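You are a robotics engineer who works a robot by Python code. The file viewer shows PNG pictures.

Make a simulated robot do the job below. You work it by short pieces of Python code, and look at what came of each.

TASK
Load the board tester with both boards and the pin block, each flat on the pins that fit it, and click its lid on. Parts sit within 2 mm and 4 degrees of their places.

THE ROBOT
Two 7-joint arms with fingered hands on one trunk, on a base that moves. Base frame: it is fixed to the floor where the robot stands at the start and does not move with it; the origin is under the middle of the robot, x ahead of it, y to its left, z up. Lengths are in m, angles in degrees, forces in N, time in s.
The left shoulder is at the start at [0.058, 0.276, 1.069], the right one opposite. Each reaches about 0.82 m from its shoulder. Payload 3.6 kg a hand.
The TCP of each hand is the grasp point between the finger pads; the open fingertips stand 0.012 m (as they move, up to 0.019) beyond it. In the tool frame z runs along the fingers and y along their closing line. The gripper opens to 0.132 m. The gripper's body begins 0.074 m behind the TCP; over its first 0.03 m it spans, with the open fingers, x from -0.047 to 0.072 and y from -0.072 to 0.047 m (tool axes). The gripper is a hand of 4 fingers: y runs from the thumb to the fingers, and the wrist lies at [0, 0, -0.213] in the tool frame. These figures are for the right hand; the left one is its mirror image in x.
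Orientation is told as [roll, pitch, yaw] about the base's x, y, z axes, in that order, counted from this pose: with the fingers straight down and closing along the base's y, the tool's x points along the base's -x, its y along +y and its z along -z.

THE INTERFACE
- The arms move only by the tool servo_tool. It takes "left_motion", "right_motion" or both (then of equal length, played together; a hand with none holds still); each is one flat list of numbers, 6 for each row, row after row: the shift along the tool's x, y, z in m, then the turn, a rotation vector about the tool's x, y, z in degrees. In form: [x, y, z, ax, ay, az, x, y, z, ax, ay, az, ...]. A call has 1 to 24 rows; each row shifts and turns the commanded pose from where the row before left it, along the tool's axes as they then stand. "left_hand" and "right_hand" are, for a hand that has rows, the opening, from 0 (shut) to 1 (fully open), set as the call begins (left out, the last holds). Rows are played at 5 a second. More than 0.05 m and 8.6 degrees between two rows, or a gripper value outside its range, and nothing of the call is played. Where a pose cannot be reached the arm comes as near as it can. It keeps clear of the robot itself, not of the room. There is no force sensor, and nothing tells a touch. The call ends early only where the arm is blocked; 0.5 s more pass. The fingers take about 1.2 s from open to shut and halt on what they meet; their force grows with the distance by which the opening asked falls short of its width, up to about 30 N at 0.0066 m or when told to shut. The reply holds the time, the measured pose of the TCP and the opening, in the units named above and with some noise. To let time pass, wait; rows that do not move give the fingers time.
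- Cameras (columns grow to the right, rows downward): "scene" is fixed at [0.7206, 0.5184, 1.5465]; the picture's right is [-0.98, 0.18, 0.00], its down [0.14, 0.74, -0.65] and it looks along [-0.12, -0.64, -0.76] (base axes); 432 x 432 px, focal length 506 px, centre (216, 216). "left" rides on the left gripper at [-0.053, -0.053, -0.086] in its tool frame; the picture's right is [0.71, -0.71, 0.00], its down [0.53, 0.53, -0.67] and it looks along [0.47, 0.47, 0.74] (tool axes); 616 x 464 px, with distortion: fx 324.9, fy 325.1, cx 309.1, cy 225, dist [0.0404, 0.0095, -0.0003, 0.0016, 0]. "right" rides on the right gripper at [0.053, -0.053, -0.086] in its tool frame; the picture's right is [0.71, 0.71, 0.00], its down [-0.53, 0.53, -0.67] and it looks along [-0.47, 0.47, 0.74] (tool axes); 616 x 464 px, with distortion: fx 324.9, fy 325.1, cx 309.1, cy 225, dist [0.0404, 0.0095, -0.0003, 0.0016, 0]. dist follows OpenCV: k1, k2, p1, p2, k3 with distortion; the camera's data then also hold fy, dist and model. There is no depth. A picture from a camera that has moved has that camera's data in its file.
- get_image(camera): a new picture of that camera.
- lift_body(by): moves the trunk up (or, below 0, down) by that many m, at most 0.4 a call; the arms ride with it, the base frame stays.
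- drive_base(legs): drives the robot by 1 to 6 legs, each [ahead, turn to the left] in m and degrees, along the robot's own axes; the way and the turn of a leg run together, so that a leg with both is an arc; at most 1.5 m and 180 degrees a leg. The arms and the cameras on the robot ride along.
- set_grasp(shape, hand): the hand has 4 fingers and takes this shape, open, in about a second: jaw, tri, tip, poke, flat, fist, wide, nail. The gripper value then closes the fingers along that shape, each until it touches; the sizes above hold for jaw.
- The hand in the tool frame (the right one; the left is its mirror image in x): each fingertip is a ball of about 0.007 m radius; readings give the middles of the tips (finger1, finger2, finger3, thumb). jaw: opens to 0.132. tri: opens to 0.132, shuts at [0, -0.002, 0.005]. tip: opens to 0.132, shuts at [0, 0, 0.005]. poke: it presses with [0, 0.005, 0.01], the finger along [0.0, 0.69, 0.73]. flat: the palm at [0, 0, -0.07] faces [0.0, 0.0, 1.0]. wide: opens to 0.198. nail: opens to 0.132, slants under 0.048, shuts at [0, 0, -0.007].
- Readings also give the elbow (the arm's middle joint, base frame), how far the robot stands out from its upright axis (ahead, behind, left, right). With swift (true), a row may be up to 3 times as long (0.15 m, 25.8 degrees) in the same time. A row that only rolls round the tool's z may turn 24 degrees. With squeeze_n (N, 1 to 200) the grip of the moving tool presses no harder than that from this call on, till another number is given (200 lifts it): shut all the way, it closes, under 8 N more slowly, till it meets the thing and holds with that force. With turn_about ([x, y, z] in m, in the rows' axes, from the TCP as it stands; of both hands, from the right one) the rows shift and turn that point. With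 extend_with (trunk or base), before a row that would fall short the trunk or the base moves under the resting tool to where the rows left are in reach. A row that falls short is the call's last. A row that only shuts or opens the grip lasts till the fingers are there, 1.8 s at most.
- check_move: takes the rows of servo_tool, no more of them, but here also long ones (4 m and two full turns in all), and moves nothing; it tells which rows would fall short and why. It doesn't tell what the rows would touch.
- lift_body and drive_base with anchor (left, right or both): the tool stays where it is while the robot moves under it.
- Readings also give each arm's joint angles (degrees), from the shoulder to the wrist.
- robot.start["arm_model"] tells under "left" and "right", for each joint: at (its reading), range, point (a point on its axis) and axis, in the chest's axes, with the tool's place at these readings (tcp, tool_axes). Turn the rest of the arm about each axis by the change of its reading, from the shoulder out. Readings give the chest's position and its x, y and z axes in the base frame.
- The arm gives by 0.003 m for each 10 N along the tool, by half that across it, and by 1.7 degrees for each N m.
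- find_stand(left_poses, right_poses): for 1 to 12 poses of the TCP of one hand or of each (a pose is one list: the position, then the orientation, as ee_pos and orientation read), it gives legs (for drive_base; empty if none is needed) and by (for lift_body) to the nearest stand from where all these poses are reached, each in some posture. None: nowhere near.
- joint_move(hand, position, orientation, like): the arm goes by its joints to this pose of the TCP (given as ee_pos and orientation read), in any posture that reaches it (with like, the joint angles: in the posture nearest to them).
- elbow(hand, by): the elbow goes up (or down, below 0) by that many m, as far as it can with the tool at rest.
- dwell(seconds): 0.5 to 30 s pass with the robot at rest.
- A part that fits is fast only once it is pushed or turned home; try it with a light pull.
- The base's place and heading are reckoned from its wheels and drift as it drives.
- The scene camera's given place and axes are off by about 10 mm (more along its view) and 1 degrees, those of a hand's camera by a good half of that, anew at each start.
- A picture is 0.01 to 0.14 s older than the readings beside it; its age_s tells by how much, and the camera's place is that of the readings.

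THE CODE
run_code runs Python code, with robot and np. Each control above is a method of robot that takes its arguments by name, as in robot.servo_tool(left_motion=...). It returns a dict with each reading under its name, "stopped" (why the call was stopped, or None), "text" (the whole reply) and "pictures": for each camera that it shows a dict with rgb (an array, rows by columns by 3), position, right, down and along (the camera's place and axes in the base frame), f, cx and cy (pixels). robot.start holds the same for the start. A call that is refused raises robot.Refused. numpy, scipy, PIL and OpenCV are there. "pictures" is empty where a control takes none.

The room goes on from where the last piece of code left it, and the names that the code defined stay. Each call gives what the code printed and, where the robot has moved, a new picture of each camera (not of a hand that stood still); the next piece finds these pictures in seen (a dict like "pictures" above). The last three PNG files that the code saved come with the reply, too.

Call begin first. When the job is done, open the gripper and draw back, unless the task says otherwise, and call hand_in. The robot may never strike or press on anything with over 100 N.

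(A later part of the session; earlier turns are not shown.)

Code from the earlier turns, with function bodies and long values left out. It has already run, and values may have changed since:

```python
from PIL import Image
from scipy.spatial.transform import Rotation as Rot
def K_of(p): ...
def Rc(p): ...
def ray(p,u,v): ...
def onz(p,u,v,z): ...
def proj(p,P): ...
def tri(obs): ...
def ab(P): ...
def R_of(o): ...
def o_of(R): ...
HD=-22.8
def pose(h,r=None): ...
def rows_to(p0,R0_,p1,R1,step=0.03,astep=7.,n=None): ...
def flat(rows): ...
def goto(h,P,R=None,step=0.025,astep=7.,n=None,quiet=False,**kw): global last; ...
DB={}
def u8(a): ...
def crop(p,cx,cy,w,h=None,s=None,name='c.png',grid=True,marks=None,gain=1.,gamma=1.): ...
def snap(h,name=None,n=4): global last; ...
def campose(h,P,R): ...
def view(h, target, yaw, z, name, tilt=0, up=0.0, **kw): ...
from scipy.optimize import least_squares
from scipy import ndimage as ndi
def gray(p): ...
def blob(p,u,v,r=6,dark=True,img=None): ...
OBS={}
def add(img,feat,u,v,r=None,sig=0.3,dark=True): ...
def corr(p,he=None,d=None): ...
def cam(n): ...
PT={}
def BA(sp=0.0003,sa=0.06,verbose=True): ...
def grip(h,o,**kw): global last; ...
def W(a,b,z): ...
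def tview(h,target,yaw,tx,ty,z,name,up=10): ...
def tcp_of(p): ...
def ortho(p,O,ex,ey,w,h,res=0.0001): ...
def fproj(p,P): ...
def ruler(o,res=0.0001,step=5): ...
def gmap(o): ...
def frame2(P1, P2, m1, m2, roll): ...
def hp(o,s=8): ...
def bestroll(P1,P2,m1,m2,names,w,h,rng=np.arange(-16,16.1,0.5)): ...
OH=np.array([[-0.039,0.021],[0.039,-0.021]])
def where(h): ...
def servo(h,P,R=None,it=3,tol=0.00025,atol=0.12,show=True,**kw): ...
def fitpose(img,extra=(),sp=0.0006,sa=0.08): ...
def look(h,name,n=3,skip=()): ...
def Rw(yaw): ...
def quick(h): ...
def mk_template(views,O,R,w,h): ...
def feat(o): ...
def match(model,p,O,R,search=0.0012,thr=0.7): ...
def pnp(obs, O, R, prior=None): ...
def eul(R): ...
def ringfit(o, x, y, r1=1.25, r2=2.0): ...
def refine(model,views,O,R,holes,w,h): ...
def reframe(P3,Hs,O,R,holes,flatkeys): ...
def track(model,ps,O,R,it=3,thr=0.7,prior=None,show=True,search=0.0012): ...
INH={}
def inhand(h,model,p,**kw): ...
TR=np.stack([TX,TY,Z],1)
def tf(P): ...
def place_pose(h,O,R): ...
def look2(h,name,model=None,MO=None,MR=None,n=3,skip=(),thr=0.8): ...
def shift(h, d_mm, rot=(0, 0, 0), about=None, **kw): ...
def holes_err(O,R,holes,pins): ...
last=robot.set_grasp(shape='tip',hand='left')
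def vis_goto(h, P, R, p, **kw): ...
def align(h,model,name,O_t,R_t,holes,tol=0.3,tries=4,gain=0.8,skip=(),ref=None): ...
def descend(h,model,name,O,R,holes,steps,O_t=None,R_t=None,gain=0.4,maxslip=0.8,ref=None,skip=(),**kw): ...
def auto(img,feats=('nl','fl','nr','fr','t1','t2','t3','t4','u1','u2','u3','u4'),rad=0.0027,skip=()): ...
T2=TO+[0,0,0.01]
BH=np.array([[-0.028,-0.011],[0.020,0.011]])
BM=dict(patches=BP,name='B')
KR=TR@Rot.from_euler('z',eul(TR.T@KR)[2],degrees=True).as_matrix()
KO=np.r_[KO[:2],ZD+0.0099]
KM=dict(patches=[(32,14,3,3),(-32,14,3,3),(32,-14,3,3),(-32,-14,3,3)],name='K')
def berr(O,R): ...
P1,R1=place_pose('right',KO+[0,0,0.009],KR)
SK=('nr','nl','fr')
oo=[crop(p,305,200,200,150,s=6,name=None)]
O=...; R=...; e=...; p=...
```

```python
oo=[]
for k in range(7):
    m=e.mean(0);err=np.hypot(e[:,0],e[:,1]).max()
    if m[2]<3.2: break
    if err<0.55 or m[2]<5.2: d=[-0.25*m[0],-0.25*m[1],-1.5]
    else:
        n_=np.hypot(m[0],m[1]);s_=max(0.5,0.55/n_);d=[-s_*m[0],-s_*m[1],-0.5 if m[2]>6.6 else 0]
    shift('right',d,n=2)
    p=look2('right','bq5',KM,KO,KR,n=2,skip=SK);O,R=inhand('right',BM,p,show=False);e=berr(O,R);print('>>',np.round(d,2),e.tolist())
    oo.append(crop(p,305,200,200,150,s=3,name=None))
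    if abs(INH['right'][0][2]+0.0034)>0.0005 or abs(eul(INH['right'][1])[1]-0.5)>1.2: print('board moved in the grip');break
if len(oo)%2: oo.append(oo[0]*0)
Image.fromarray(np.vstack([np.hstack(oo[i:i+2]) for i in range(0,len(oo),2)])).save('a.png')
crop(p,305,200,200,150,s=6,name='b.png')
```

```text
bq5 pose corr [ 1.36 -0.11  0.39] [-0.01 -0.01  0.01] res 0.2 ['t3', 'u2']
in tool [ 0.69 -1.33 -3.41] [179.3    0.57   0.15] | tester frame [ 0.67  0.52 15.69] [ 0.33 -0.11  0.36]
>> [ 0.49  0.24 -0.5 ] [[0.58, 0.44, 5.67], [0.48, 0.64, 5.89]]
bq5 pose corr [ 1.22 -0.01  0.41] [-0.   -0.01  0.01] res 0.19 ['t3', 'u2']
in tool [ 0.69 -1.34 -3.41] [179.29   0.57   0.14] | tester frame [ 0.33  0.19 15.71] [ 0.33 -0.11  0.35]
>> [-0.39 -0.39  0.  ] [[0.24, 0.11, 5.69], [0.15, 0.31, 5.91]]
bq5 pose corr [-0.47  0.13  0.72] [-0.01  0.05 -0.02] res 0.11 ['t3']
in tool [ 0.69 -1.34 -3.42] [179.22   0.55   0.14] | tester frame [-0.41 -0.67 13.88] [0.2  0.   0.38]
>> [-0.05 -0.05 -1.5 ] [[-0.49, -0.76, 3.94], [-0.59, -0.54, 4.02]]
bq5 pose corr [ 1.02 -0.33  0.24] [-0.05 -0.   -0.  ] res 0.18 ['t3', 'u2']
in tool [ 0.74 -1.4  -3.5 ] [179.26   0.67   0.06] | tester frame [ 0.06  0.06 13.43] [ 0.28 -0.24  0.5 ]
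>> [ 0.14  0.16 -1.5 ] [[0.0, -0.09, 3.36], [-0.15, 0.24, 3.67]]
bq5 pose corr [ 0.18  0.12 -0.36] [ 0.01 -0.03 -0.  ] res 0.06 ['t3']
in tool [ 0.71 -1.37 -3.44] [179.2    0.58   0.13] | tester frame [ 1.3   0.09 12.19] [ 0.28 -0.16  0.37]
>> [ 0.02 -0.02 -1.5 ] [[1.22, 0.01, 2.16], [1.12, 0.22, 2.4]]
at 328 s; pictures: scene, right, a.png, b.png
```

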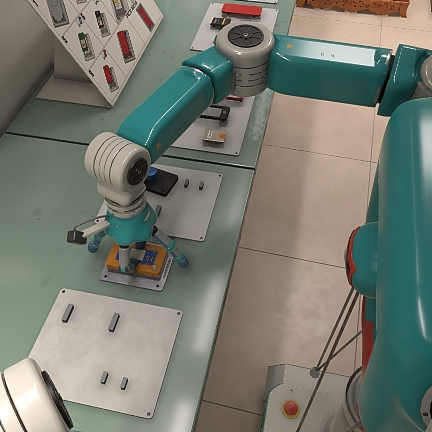

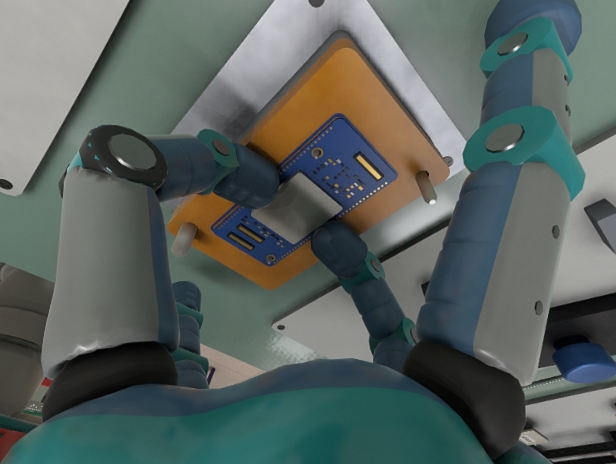

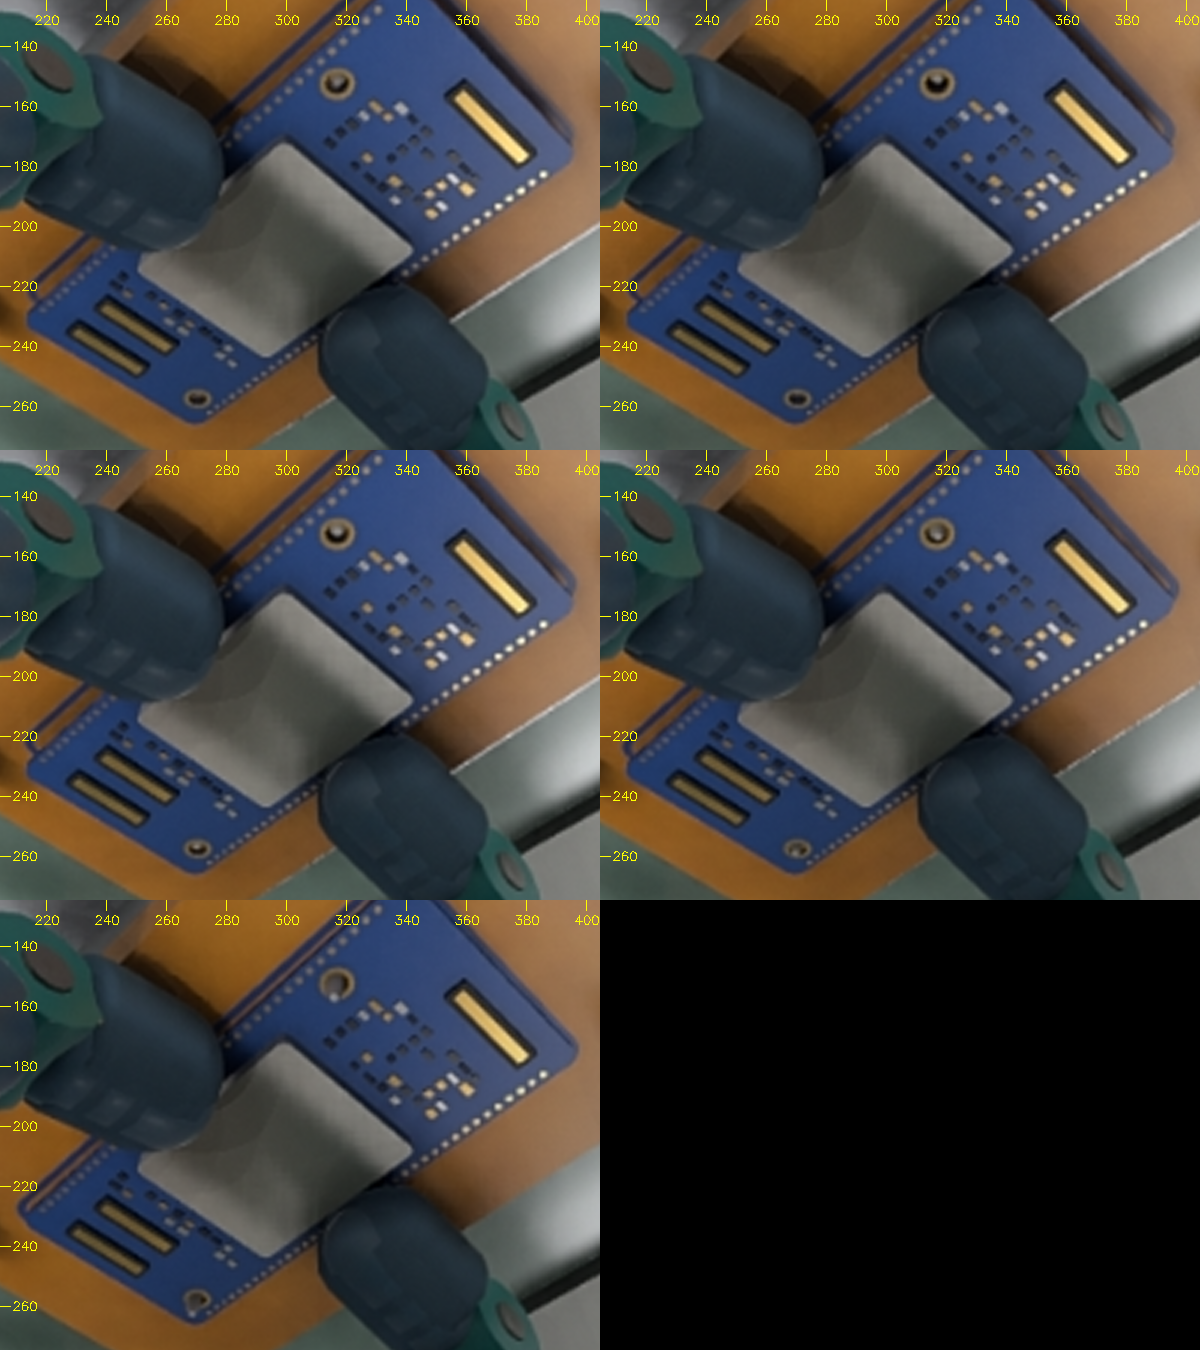

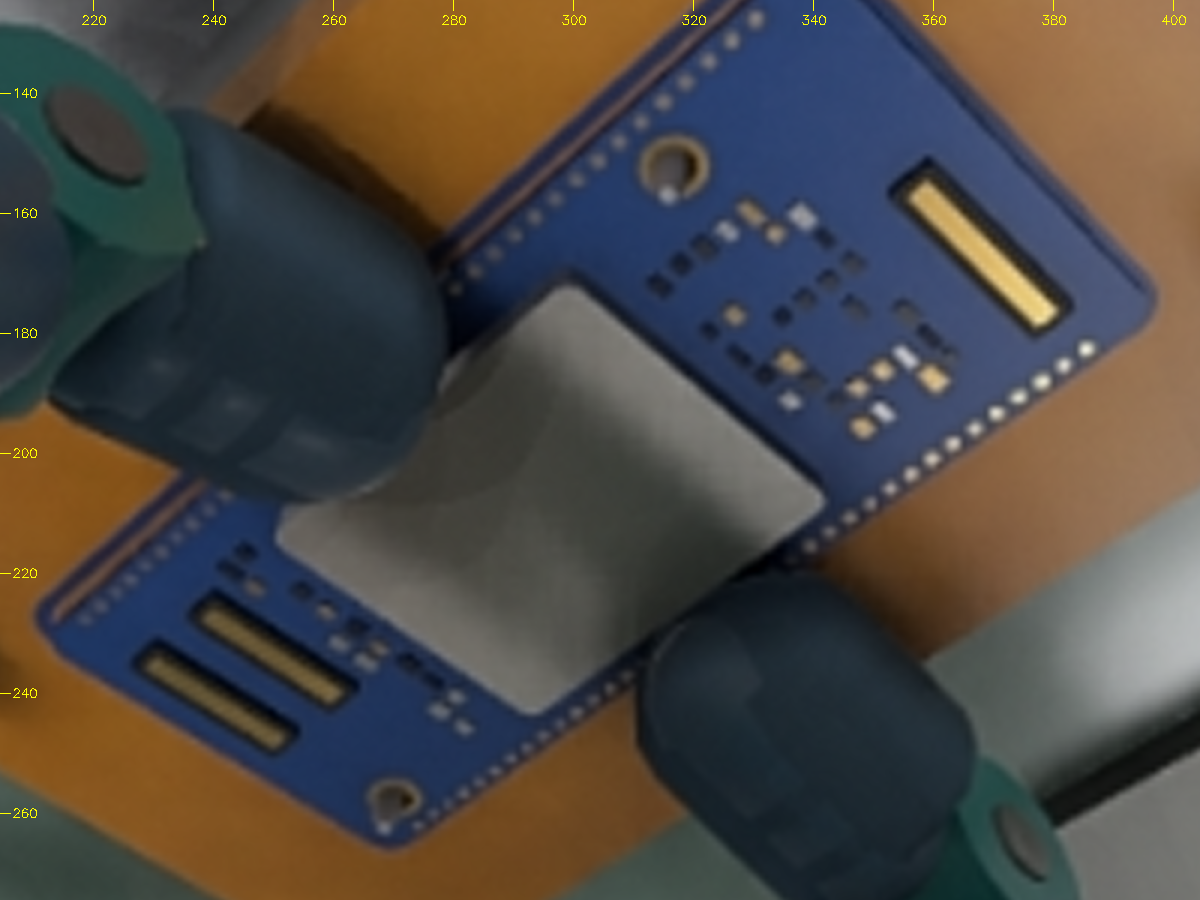

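```python
shift('right',[-0.3,0,-0.8],n=2)
grip('right',0.32)
p=look('right','bq6',skip=SK);o1=crop(p,305,190,220,170,s=5,name=None)
shift('right',[0,0,50],step=0.01)
p=look('right','bq7');O,R=track(BM,p,KO+[0,0,0.001],KR);print(tf(O)*1000,eul(TR.T@R),berr(O,R))
o2=crop(p,305,130,220,170,s=5,name=None)
Image.fromarray(np.vstack([o1,o2])).save('a.png')
```

```text
gap 0.0405 [[0.0918, 0.0002, -0.0056], [0.0001, 0.0254, -0.008], [-0.09, 0.0002, -0.0047], [0.0008, -0.028, -0.0073]] None
bq6 pose corr [ 0.24 -0.12 -0.33] [ 0.   -0.03  0.01] res 0.06 ['t3']
bq7 pose corr [ 0.29 -0.02 -0.32] [ 0.   -0.03  0.01] res 0.08 ['t3']
n [17] rms 0.08 sd mm [0.13 0.07 0.3 ] deg [0.4  0.35 0.12]
[-0.357  -0.4084 10.2359] [-1.0576 -0.6608  0.3099] [[-0.46 -0.46  0.22]
 [-0.53 -0.3   0.36]]
at 335 s; pictures: scene, right, a.png
```

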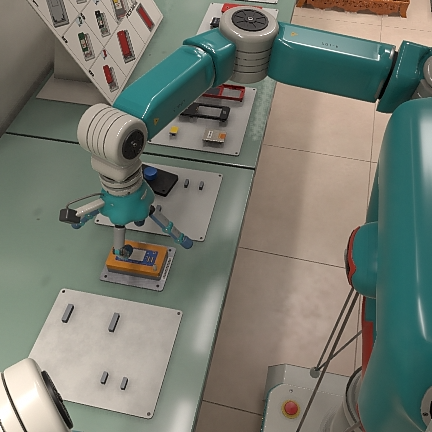

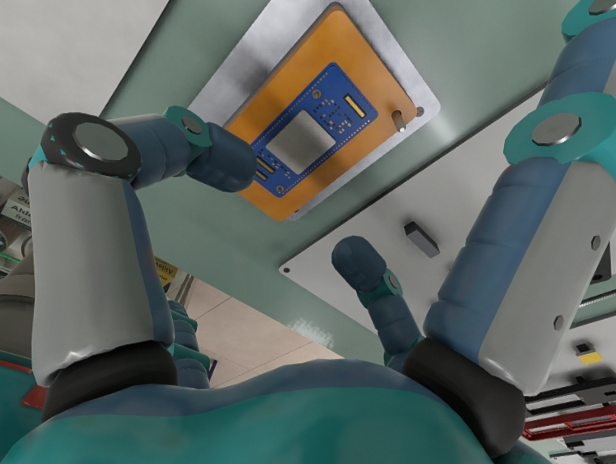

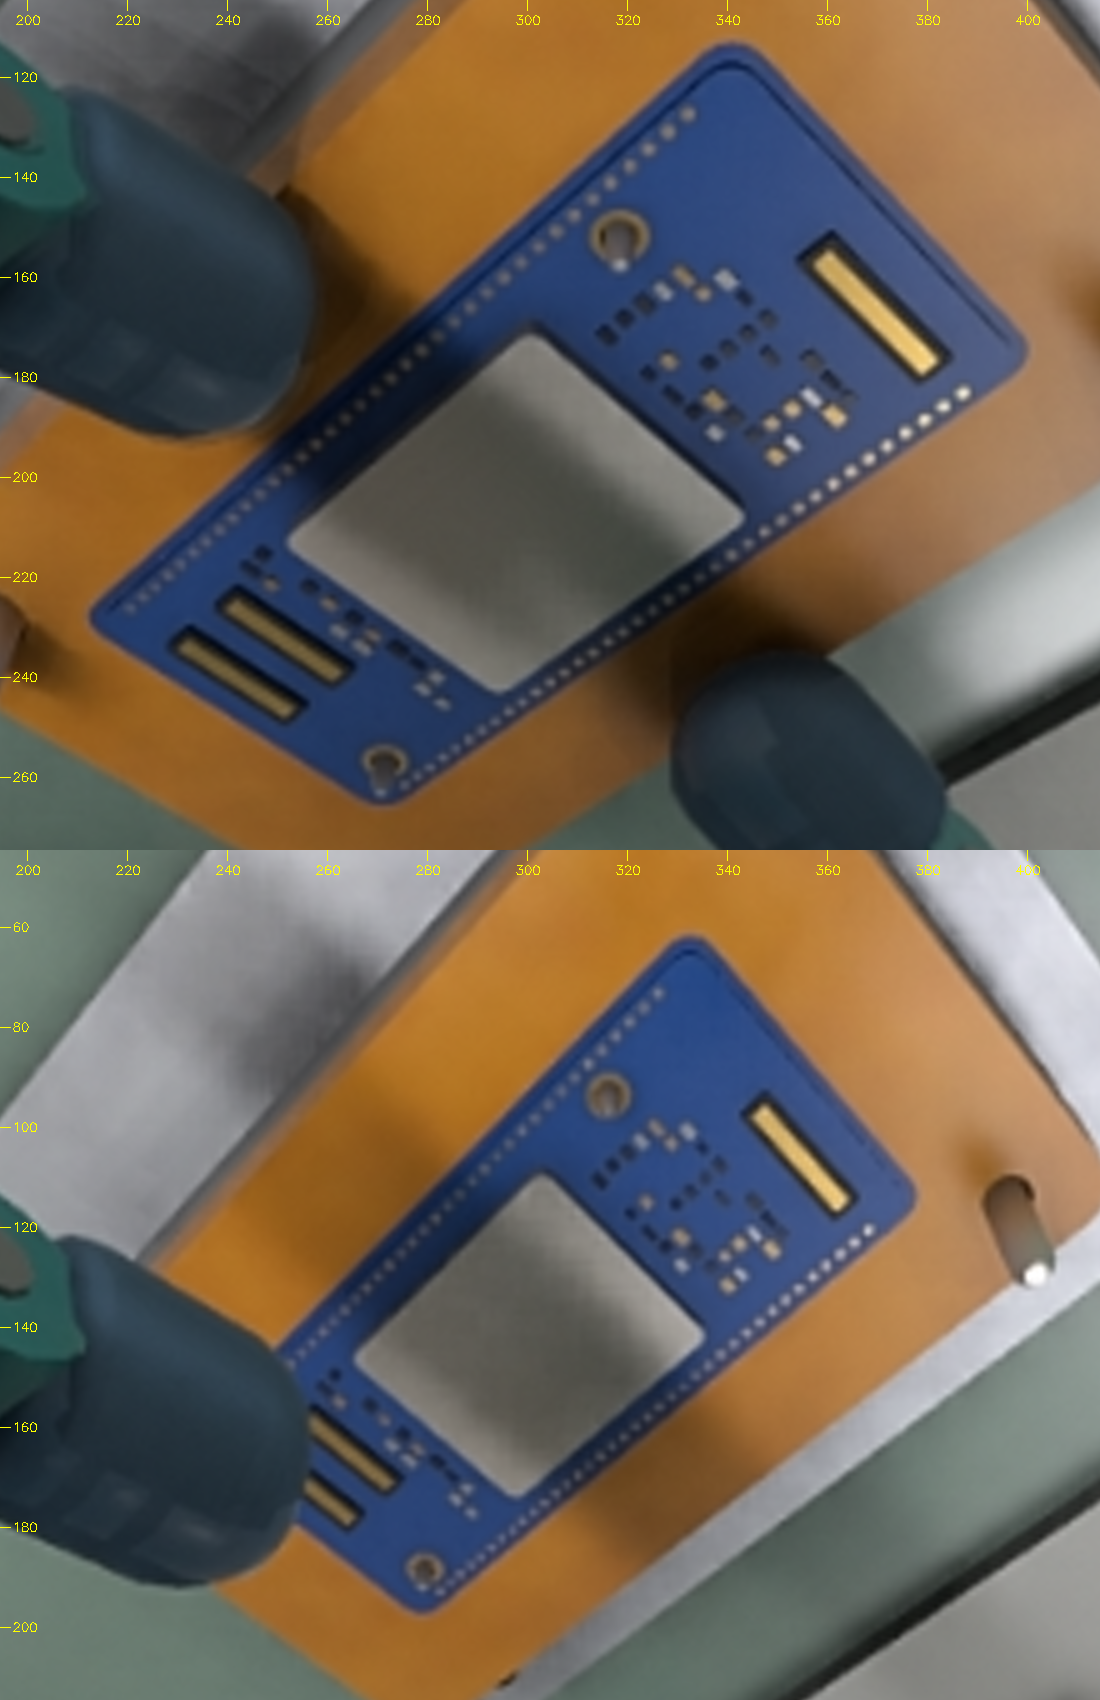

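```python
grip('right',0.9)
ims=[]
for i,yaw in enumerate((120,45)):
    view('right',T2,yaw,0.905,'k%d'%(i+3),up=11,quiet=True);auto('k%d'%(i+3));fitpose('k%d'%(i+3));ims.append(u8(DB['k%d'%(i+3)]['rgb']))
O,R=track(BM,[cam('k3'),cam('k4')],KO+[0,0,0.001],KR);print('blue',tf(O)*1000,eul(TR.T@R),berr(O,R))
LC=W(0.747,0.09,0.835)
goto('right',[LC[0],LC[1],0.93],quiet=True)
for i,yaw in enumerate((45,135,225,300)):
    view('right',LC,yaw,0.915,'l%d'%i,up=12,quiet=True);auto('l%d'%i);fitpose('l%d'%i);ims.append(u8(DB['l%d'%i]['rgb']));print(last['right_joint angles'])
Image.fromarray(np.vstack([np.hstack(ims[i:i+2]) for i in range(0,6,2)])).save('a.png')
```

```text
gap 0.117 [[0.0955, 0.0002, -0.0099], [-0.0001, 0.0654, 0.0052], [-0.0898, 0.0001, -0.0049], [-0.0005, -0.0673, 0.005]] None
k3 [('nl', array([ 0.1, -0.6]), np.float64(0.98)), ('fl', array([ 0.1, -0.8]), np.float64(0.95)), ('nr', array([-0.2, -0.8]), np.float64(0.98)), ('fr', array([ 0.2, -0.7]), np.float64(0.97)), ('t3', array([ 0.1, -0.6]), np.float64(0.96)), ('u2', array([-0. , -0.5]), np.float64(0.94))]
k3 pose corr [-0.09  0.16  0.33] [0.   0.02 0.01] res 0.23 ['nl', 'fl', 'nr', 'fr', 't3', 'u2']
k4 [('nr', array([-1.6,  0.9]), np.float64(0.96)), ('fr', array([-0.6,  0.9]), np.float64(0.97)), ('u1', array([-0.2,  0.2]), np.float64(0.97)), ('u2', array([-0.9,  0. ]), np.float64(0.95)), ('u4', array([-0.1, -0.1]), np.float64(0.98))]
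k4 pose corr [-0.66 -0.25  0.45] [ 0.    0.02 -0.04] res 0.22 ['nr', 'fr', 'u1', 'u2', 'u4']
n [19, 14] rms 0.1 sd mm [0.02 0.03 0.06] deg [0.28 0.17 0.06]
blue [ 0.3424  0.0654 10.8876] [-0.5341 -0.4778  0.1284] [[0.21 0.1  0.86]
 [0.2  0.11 1.05]]
l0 [('fr', array([ 0.2, -0.2]), np.float64(1.03)), ('t1', array([-0.9, -0.6]), np.float64(0.99)), ('t2', array([ 1.1, -1.7]), np.float64(1.05)), ('t4', array([-0.4, -0.5]), np.float64(0.95)), ('u1', array([-0.3, -0.3]), np.float64(1.0))]
l0 pose corr [ 0.06  0.49 -0.45] [ 0.06 -0.02 -0.04] res 0.45 ['fr', 't1', 't2', 't4', 'u1']
[96.2, 56.6, -80.3, 85.3, -77.9, 88.2, 93.6]
l1 [('t2', array([-0.5, -0.2]), np.float64(0.94)), ('t3', array([-0.9, -0.2]), np.float64(0.96))]
l1 pose corr [-0.43 -0.17 -0.12] [-0.02  0.02  0.03] res 0.14 ['t2', 't3']
[93.8, 50.6, -75.0, 78.1, -81.3, 91.9, 2.4]
l2 [('t1', array([-0.3,  0.3]), np.float64(0.95)), ('t2', array([-0.1,  0.7]), np.float64(0.98))]
l2 pose corr [ 0.2   0.17 -0.07] [ 0.   -0.04 -0.03] res 0.13 ['t1', 't2']
[91.8, 49.9, -71.7, 83.8, -83.4, 93.2, -81.3]
l3 [('t1', array([0.5, 1.6]), np.float64(0.95))]
l3 pose corr [-0.69  0.17 -0.56] [ 0.03  0.06 -0.02] res 0.16 ['t1']
[88.6, 53.6, -67.9, 90.2, -84.3, 95.0, -154.0]
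at 364 s; pictures: scene, right, a.png
```

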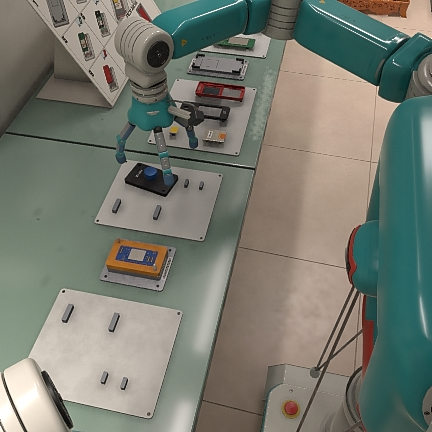

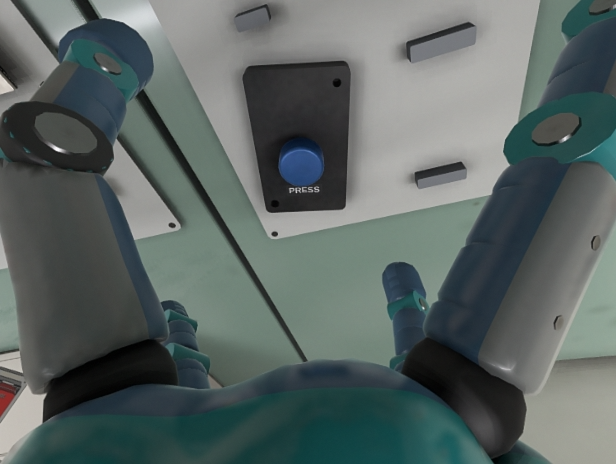

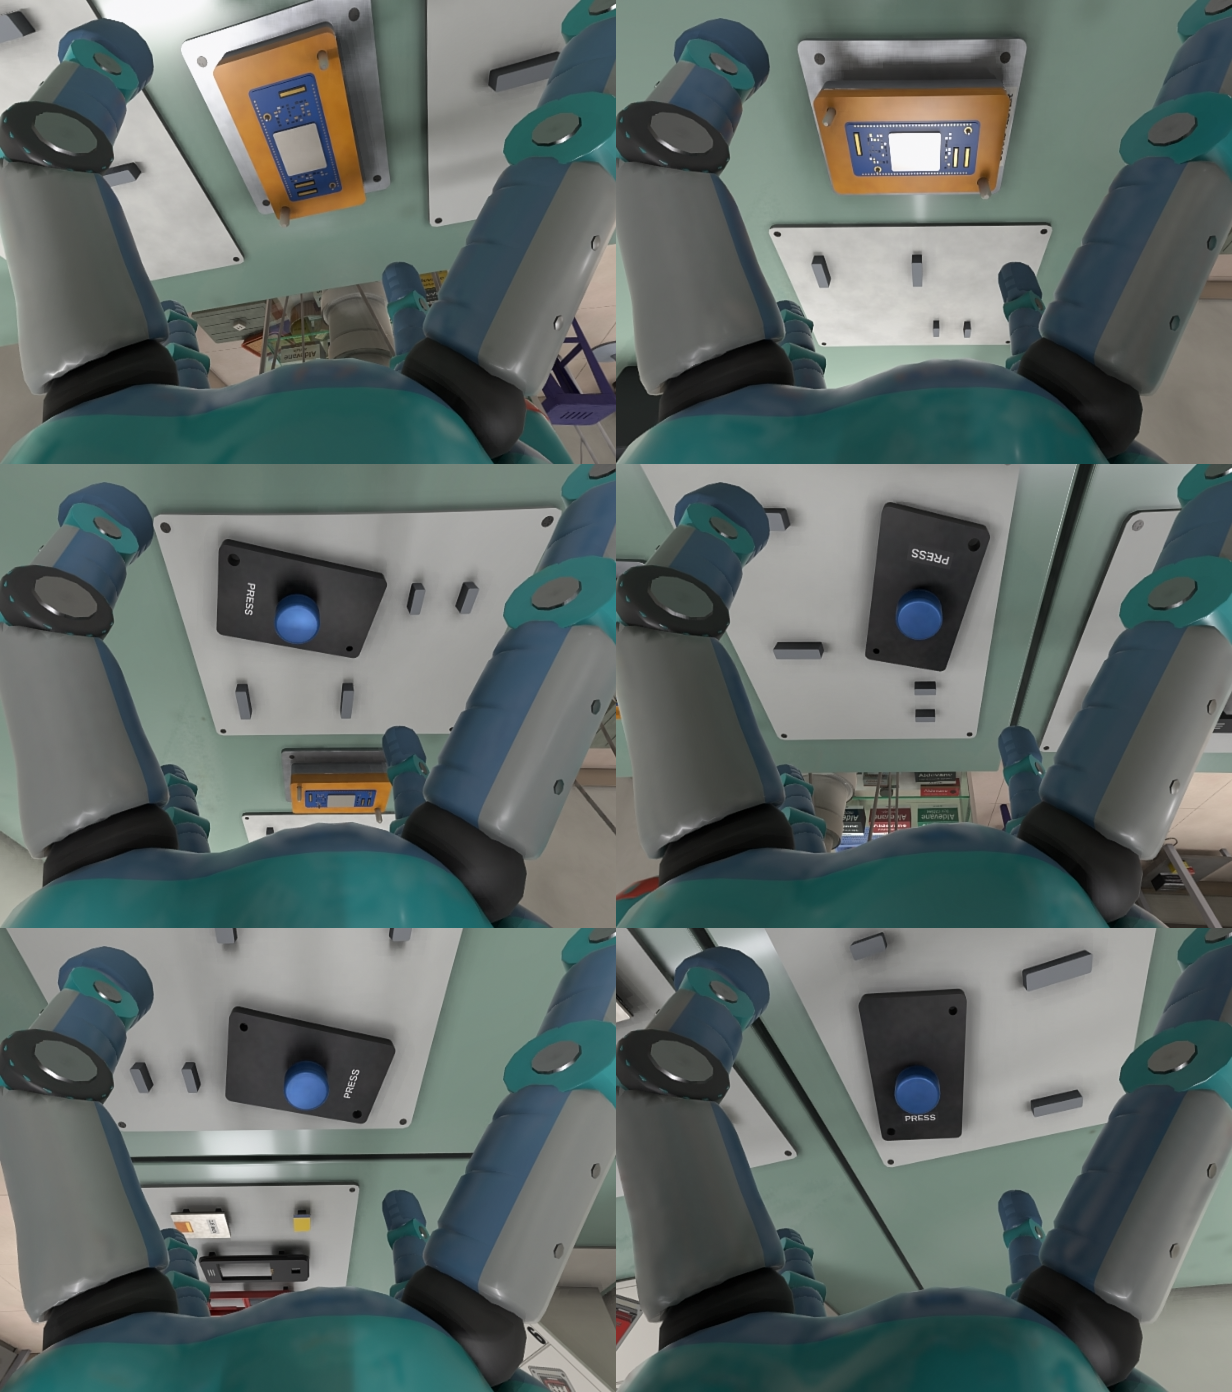

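```python
for img,d in {'l0':dict(lB=(233,96,6.5),lS=(349,184,4)),'l1':dict(lB=(357,80,7),lS=(260,186,4)),'l2':dict(lB=(356,186,5),lS=(243,99,4.5)),'l3':dict(lB=(275,203,5),lS=(337,83,5))}.items():
    for f,(u,v,r_) in d.items(): add(img,f,u,v,r_)
for it in range(4):
    for f in('lB','lS'):
        X,e=tri([(cam(i),*OBS[(i,g)][0]) for i,g in OBS if g==f]);PT[f]=X
    with __import__('contextlib').redirect_stdout(__import__('io').StringIO()):
        for n in('l0','l1','l2','l3'): fitpose(n)
for f in('lB','lS'):
    X,e=tri([(cam(i),*OBS[(i,g)][0]) for i,g in OBS if g==f]);PT[f]=X;print(f,X,e)
print(np.linalg.norm(PT['lB']-PT['lS']))
LO,LR=bestroll(PT['lB'],PT['lS'],OH[0],OH[1],['l0','l1','l2','l3'],0.09,0.052,np.arange(-4,4.1,0.25));print(LO,ab(LO),eul(LR))
oo=[ruler(255*(np.clip(ortho(cam(n),LO,LR[:,0],LR[:,1],0.11,0.08,0.00016),0,255)/255)**0.6,0.00016) for n in('l0','l1','l2','l3')]
Image.fromarray(np.vstack([np.hstack(oo[:2]),np.hstack(oo[2:])])).save('a.png')
oo=[crop(cam(n),303,150,100,100,s=6,name=None,gamma=0.6) for n in('l0','l1','l2','l3')]
Image.fromarray(np.vstack([np.hstack(oo[:2]),np.hstack(oo[2:])])).save('b.png')
```

```text
lB [ 0.7438 -0.2463  0.8347] [array([0.4, 0. ]), array([-0.1, -0.4]), array([-0.1,  0.2]), array([0. , 0.2])]
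lS [ 0.7045 -0.1671  0.8344] [array([-0.1,  0. ]), array([0.2, 0.2]), array([ 0.1, -0.2]), array([ 0. , -0.1])]
0.08839384654180762
roll 1.25 0.6901274
[ 0.7242 -0.2067  0.8345] [0.7477 0.0901 0.8345] [  1.1944  -0.4184 144.7415]
at 364 s; pictures: a.png, b.png
```

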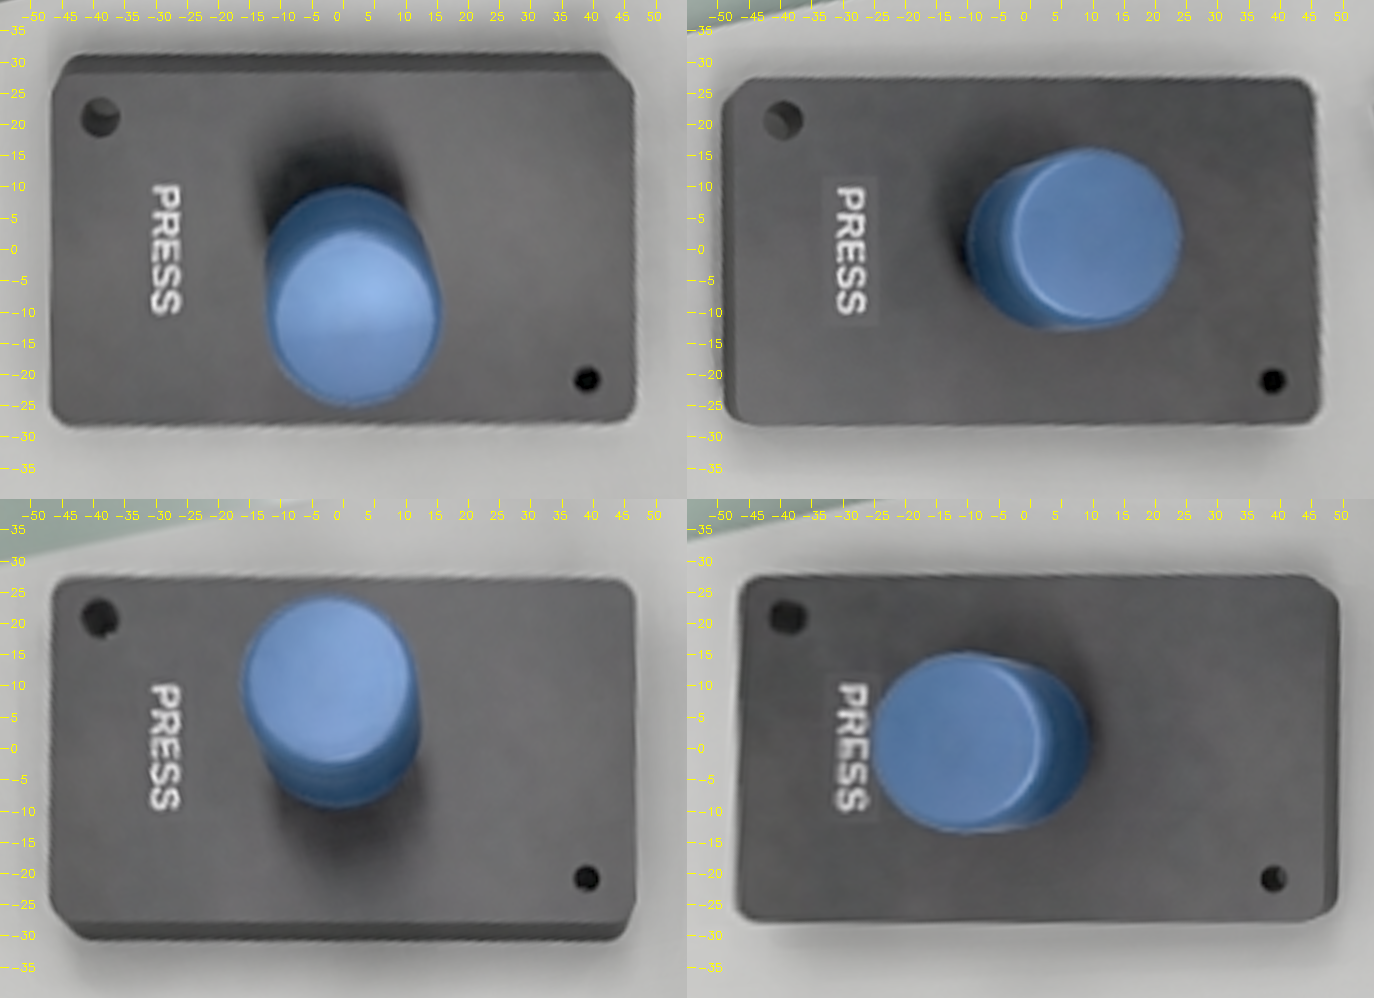

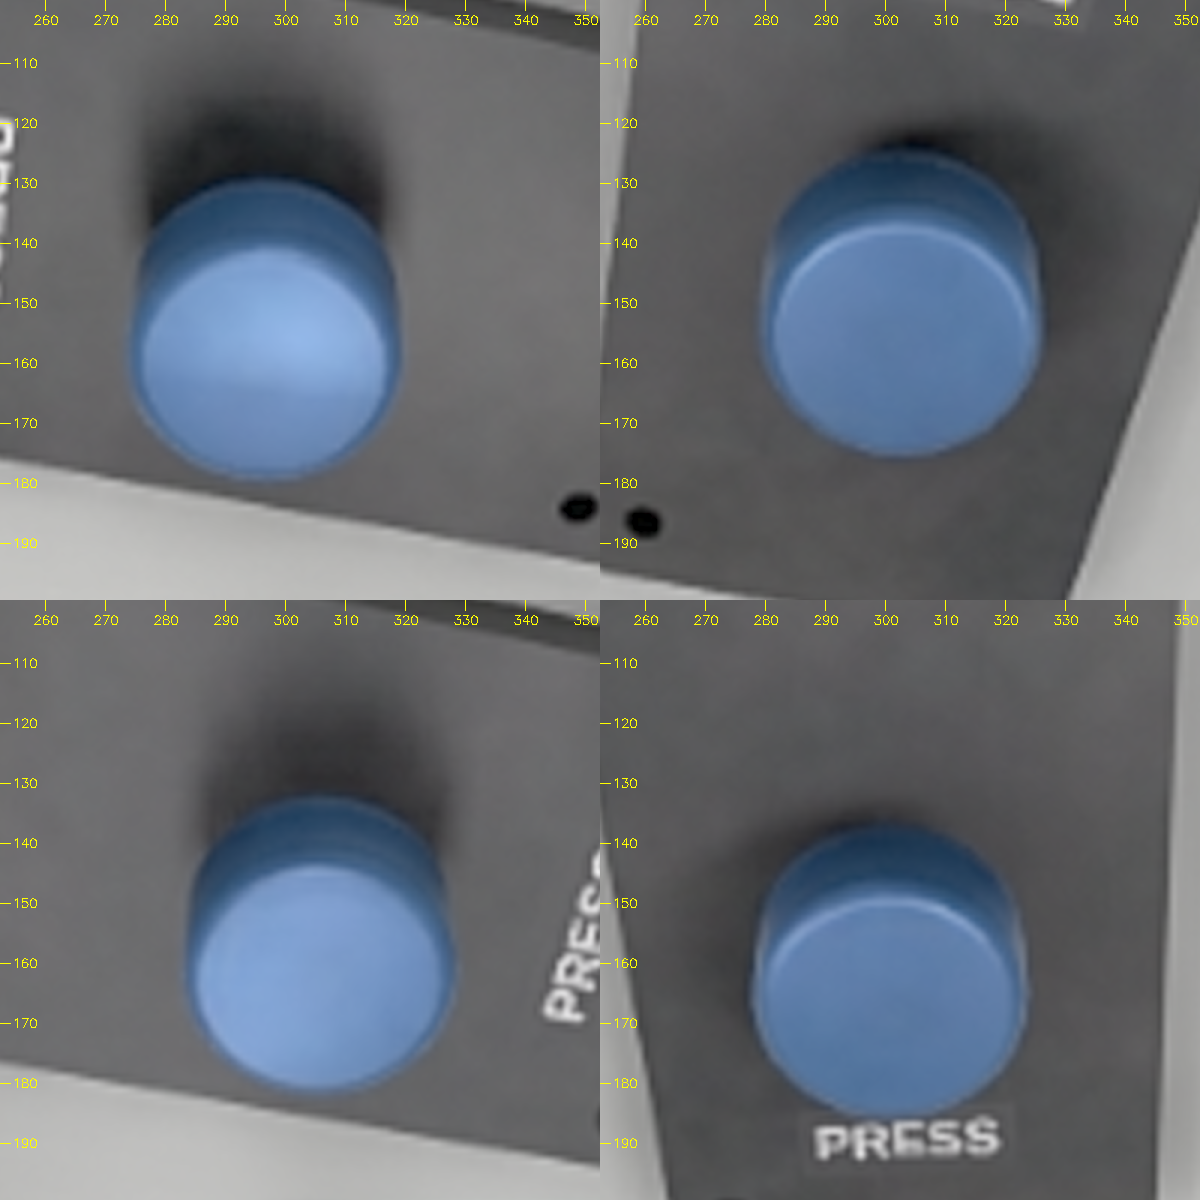

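```python
X,e=tri([(cam('l0'),296.5,159.5),(cam('l1'),302.5,156),(cam('l2'),305.5,162.5),(cam('l3'),300.7,167)]);print('knob top',LR.T@(X-LO)*1000,e)
LR=Rot.from_euler('z',eul(LR)[2],degrees=True).as_matrix();LO=np.r_[LO[:2],0.8346]
p=cam('l0')
for t in(0,0.008,0.009): print(t,fproj(p,[LO+LR@np.array([0,0.028,-t])]))
LP=[(-39,21,5,5),(39,-21,4.5,4.5),(-28.5,7,3.5,4.5),(-28.5,0,3.5,4),(-28.5,-7,3.5,4.5)]
LM=dict(patches=LP,name='L');LM['T']=mk_template([cam(n) for n in('l0','l1','l2')],LO,LR,0.1040001,0.0660001);LM['F']=feat(LM['T'])
goto('right',[LO[0],LO[1],0.93],Rw(HD+200),quiet=True)
last=robot.set_grasp(shape='jaw',hand='right')
grip('right',0.33,squeeze_n=20)
psi=eul(LR)[2]+151.7-225;print(psi)
goto('right',[LO[0],LO[1],0.885],Rw(psi),quiet=True,astep=7)
p=look('right','lp0');O,R=track(LM,p,LO,LR,thr=0.6);print((O-LO)*1000,eul(R),tcp_of(p)[0],p['tips'],last['right_joint angles'])
crop(p,308,180,440,360,s=3,name='a.png',marks=fproj(p,[PT['lB'],PT['lS']]),gamma=0.7)
```

```text
knob top [ 0.1111  0.4761 17.3606] [array([-0. ,  0.4]), array([0.5, 0. ]), array([ 0.3, -0.1]), array([ 0. , -0.3])]
0 [[307.039   98.6839]]
0.008 [[306.9966  93.0943]]
0.009 [[306.9915  92.4203]]
gap 0.0426 [[0.0265, -0.0005, 0.0042], [-0.0005, 0.0272, 0.0053], [-0.0279, 0.0, 0.0054], [-0.0005, -0.029, 0.0054]] None
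71.44149508183739
right at [ 0.7226 -0.2046  0.8887] err mm [-1.6  2.1  3.7] deg [-0.09  0.03 -0.04] gap 0.0439 j [91.5, 52.4, -78.1, 85.0, -82.3, 86.9, 47.3]
lp0 pose corr [-0.99  0.53  0.06] [0.02 0.02 0.07] res 0.13 ['t3', 't4']
n [4] rms 0.01 sd mm [0.12 0.47 1.27] deg [1.38 1.23 0.15]
[ 0.0262 -0.1276 -0.1913] [ -0.6449   0.1962 144.7533] [ 0.7229 -0.2049  0.8874] [[ 0.0279  0.      0.0055]
 [ 0.      0.0283  0.0052]
 [-0.0279  0.0001  0.005 ]
 [-0.0005 -0.029   0.0054]] [91.4, 52.5, -78.1, 85.1, -82.3, 86.9, 47.2]
at 377 s; pictures: scene, right, a.png
```

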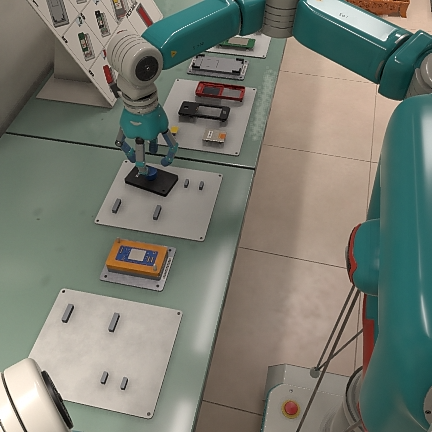

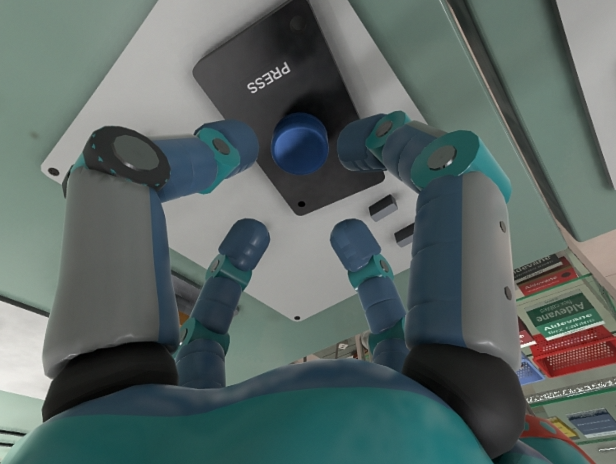

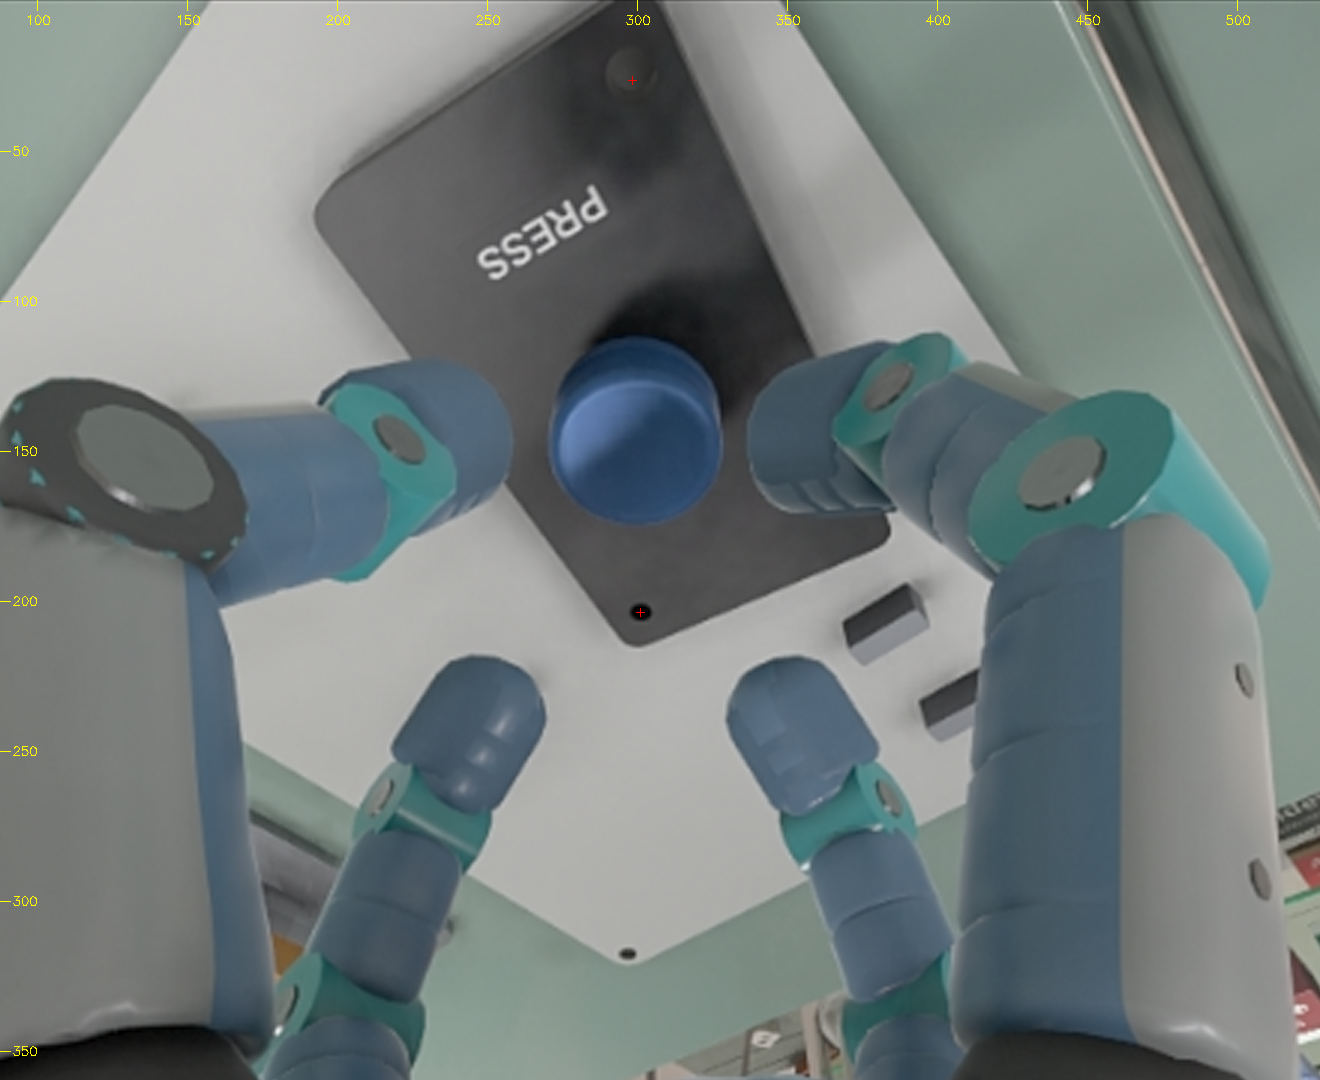

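```python
Pg=LO+[0,0,0.016];Rg=Rw(psi)
vis_goto('right',Pg+[0,0,0.012],Rg,p,step=0.007)
p=look('right','lp1',n=2);vis_goto('right',Pg,Rg,p,step=0.004)
p=look('right','lp2');Pt,Rt=tcp_of(p);print((Pt-Pg)*1000,o_of(Rt))
def lid_edges(p,O,R,srch=2.5,th=0.009):
    g=np.log(p['rgb'].astype(np.float32)+10);gg=ndi.gaussian_filter(g.mean(2),0.6);rgb=ndi.gaussian_filter(p['rgb'].astype(np.float32),(0.7,0.7,0))
    cl=R.T@(p['position']-O);out=[]
    for ax,sg,half,ext in[(0,1,0.047,0.022),(0,-1,0.047,0.022),(1,1,0.028,0.041),(1,-1,0.028,0.041)]:
        facing=sg*cl[ax]>half+0.002
        for s_ in np.arange(-ext,ext+1e-6,0.002):
            X=np.zeros(3);X[ax]=sg*half;X[1-ax]=s_;T_=np.zeros(3);T_[1-ax]=0.001;N_=np.zeros(3);N_[ax]=sg*0.001
            if facing: X[2]=-th
            u0,u1,u2=fproj(p,O+np.array([X,X+T_,X+N_])@R.T)
            if not(6<u0[0]<610 and 6<u0[1]<458): continue
            t=(u1-u0)/np.linalg.norm(u1-u0);n=np.array([-t[1],t[0]]);n*=np.sign(n@(u2-u0))
            ss=np.arange(-srch-1.5,srch+1.51,0.1);pts=u0+ss[:,None]*n
            v=np.exp(ndi.map_coordinates(gg,pts.T[::-1],order=3));d=np.gradient(v,0.1);k=15+d[15:-15].argmax()
            if k in(15,len(ss)-16) or d[k]<6: continue
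            ci=[ndi.map_coordinates(rgb[...,c],(pts[k]-2.5*n)[::-1,None],order=1)[0] for c in range(3)]
            co=[ndi.map_coordinates(rgb[...,c],(pts[k]+2.5*n)[::-1,None],order=1)[0] for c in range(3)]
            if ci[2]>ci[0]*1.22+3 or np.mean(ci)>95 or co[2]>co[0]*1.3+3: continue
            out.append((X,pts[k],n,facing))
    return out
def lid_track(p,O,R,use_big=False,show=True,free_th=False,th=0.009):
    for it in range(4):
        E=lid_edges(p,O,R,3.5 if it==0 else 2.0,th);m=[a for a in match(LM,p,O,R,0.0012,0.7) if use_big or a[0][0]>-0.035]
        XE=np.array([e[0] for e in E]);UE=np.array([e[1] for e in E]);NE=np.array([e[2] for e in E]);FE=np.array([e[3] for e in E])
        XM=np.array([a[0] for a in m]).reshape(-1,3);UM=np.array([a[1] for a in m]).reshape(-1,2)
        def un(d): return O+d[:3],Rot.from_rotvec(d[3:6]).as_matrix()@R
        def res(d):
            O2,R2=un(d);X=XE.copy();X[FE,2]-=d[6]
            r1=((fproj(p,O2+X@R2.T)-UE)*NE).sum(1)-d[7]
            r2=(fproj(p,O2+XM@R2.T)-UM).ravel() if len(XM) else np.zeros(0)
            return np.r_[r1/0.5,r2/0.2,d[:6]/np.r_[[0.02]*3,[0.5]*3],d[6]/(0.002 if free_th else 1e-5),d[7]/(0.3 if free_th else 1e-4)]
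        s=least_squares(res,np.zeros(8),x_scale=[.001]*3+[.02]*3+[.001,1],loss='soft_l1',f_scale=1.)
        O,R=un(s.x);th+=s.x[6]
    sd=np.sqrt(np.diag(np.linalg.inv(s.jac.T@s.jac)))
    if show: print('edges',len(E),'patches',len(m),'rms',round(np.sqrt(np.mean(s.fun[:len(E)]**2))*0.5,2),'th',round(th*1000,2),'bias',round(s.x[7],2),'sd',np.round(sd[:3]*1000,2),np.round(np.degrees(sd[3:6]),2))
    return O,R,UE
for n in('l0','l1','l2','l3','lp0','lp1','lp2'):
    O,R,UE=lid_track(cam(n),LO,LR,free_th=True);print(n,np.round((O-LO)*1000,2),np.round(eul(R),2))
crop(p,308,200,440,360,s=3,name='a.png',marks=UE,gamma=0.7)
```

```text
lp1 pose corr [ 0.16 -0.05 -0.46] [-0.04 -0.04  0.  ] res 0.15 ['t3', 't4']
right at [ 0.7229 -0.2059  0.8496] err mm [-3.2  2.9  1.4] deg [ 0.27 -0.02 -0.1 ] gap 0.0439 j [88.7, 52.2, -78.6, 85.7, -84.5, 83.8, 47.4]
lp2 pose corr [-0.48 -0.09  0.6 ] [0.03 0.03 0.04] res 0.13 ['t3', 't4']
[-0.1374  0.6006  0.2733] [-0.2451 -0.3577 71.4279]
edges 130 patches 4 rms 0.11 th 8.72 bias -0.07 sd [0.15 0.17 0.4 ] [0.28 0.35 0.15]
l0 [-0.11 -0.01 -0.25] [ -0.18   0.09 144.76]
edges 130 patches 4 rms 0.12 th 9.33 bias -0.01 sd [0.21 0.09 0.53] [0.32 0.27 0.07]
l1 [ 0.41 -0.05  0.04] [ -0.29   0.17 144.84]
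edges 130 patches 4 rms 0.12 th 9.14 bias -0.0 sd [0.09 0.15 0.32] [0.29 0.25 0.13]
l2 [-0.1  -0.08 -0.22] [ -0.07   0.15 144.83]
edges 130 patches 4 rms 0.13 th 8.65 bias -0.08 sd [0.19 0.14 0.44] [0.38 0.3  0.07]
l3 [-0.01 -0.05 -0.22] [  0.24  -0.17 144.71]
edges 99 patches 4 rms 0.2 th 11.66 bias 0.2 sd [0.06 0.19 0.52] [0.26 0.26 0.09]
lp0 [ 0.04  0.02 -0.4 ] [ -0.69  -0.17 144.82]
edges 90 patches 4 rms 0.36 th 10.51 bias 0.38 sd [0.07 0.2  0.45] [0.22 0.21 0.08]
lp1 [-0.07 -0.08  0.07] [ -0.56   0.1  144.6 ]
edges 84 patches 3 rms 0.41 th 10.1 bias 0.33 sd [0.07 0.2  0.4 ] [0.21 0.18 0.08]
lp2 [0.15 0.06 0.08] [ -0.28   0.11 144.73]
at 382 s; pictures: scene, right, a.png
```

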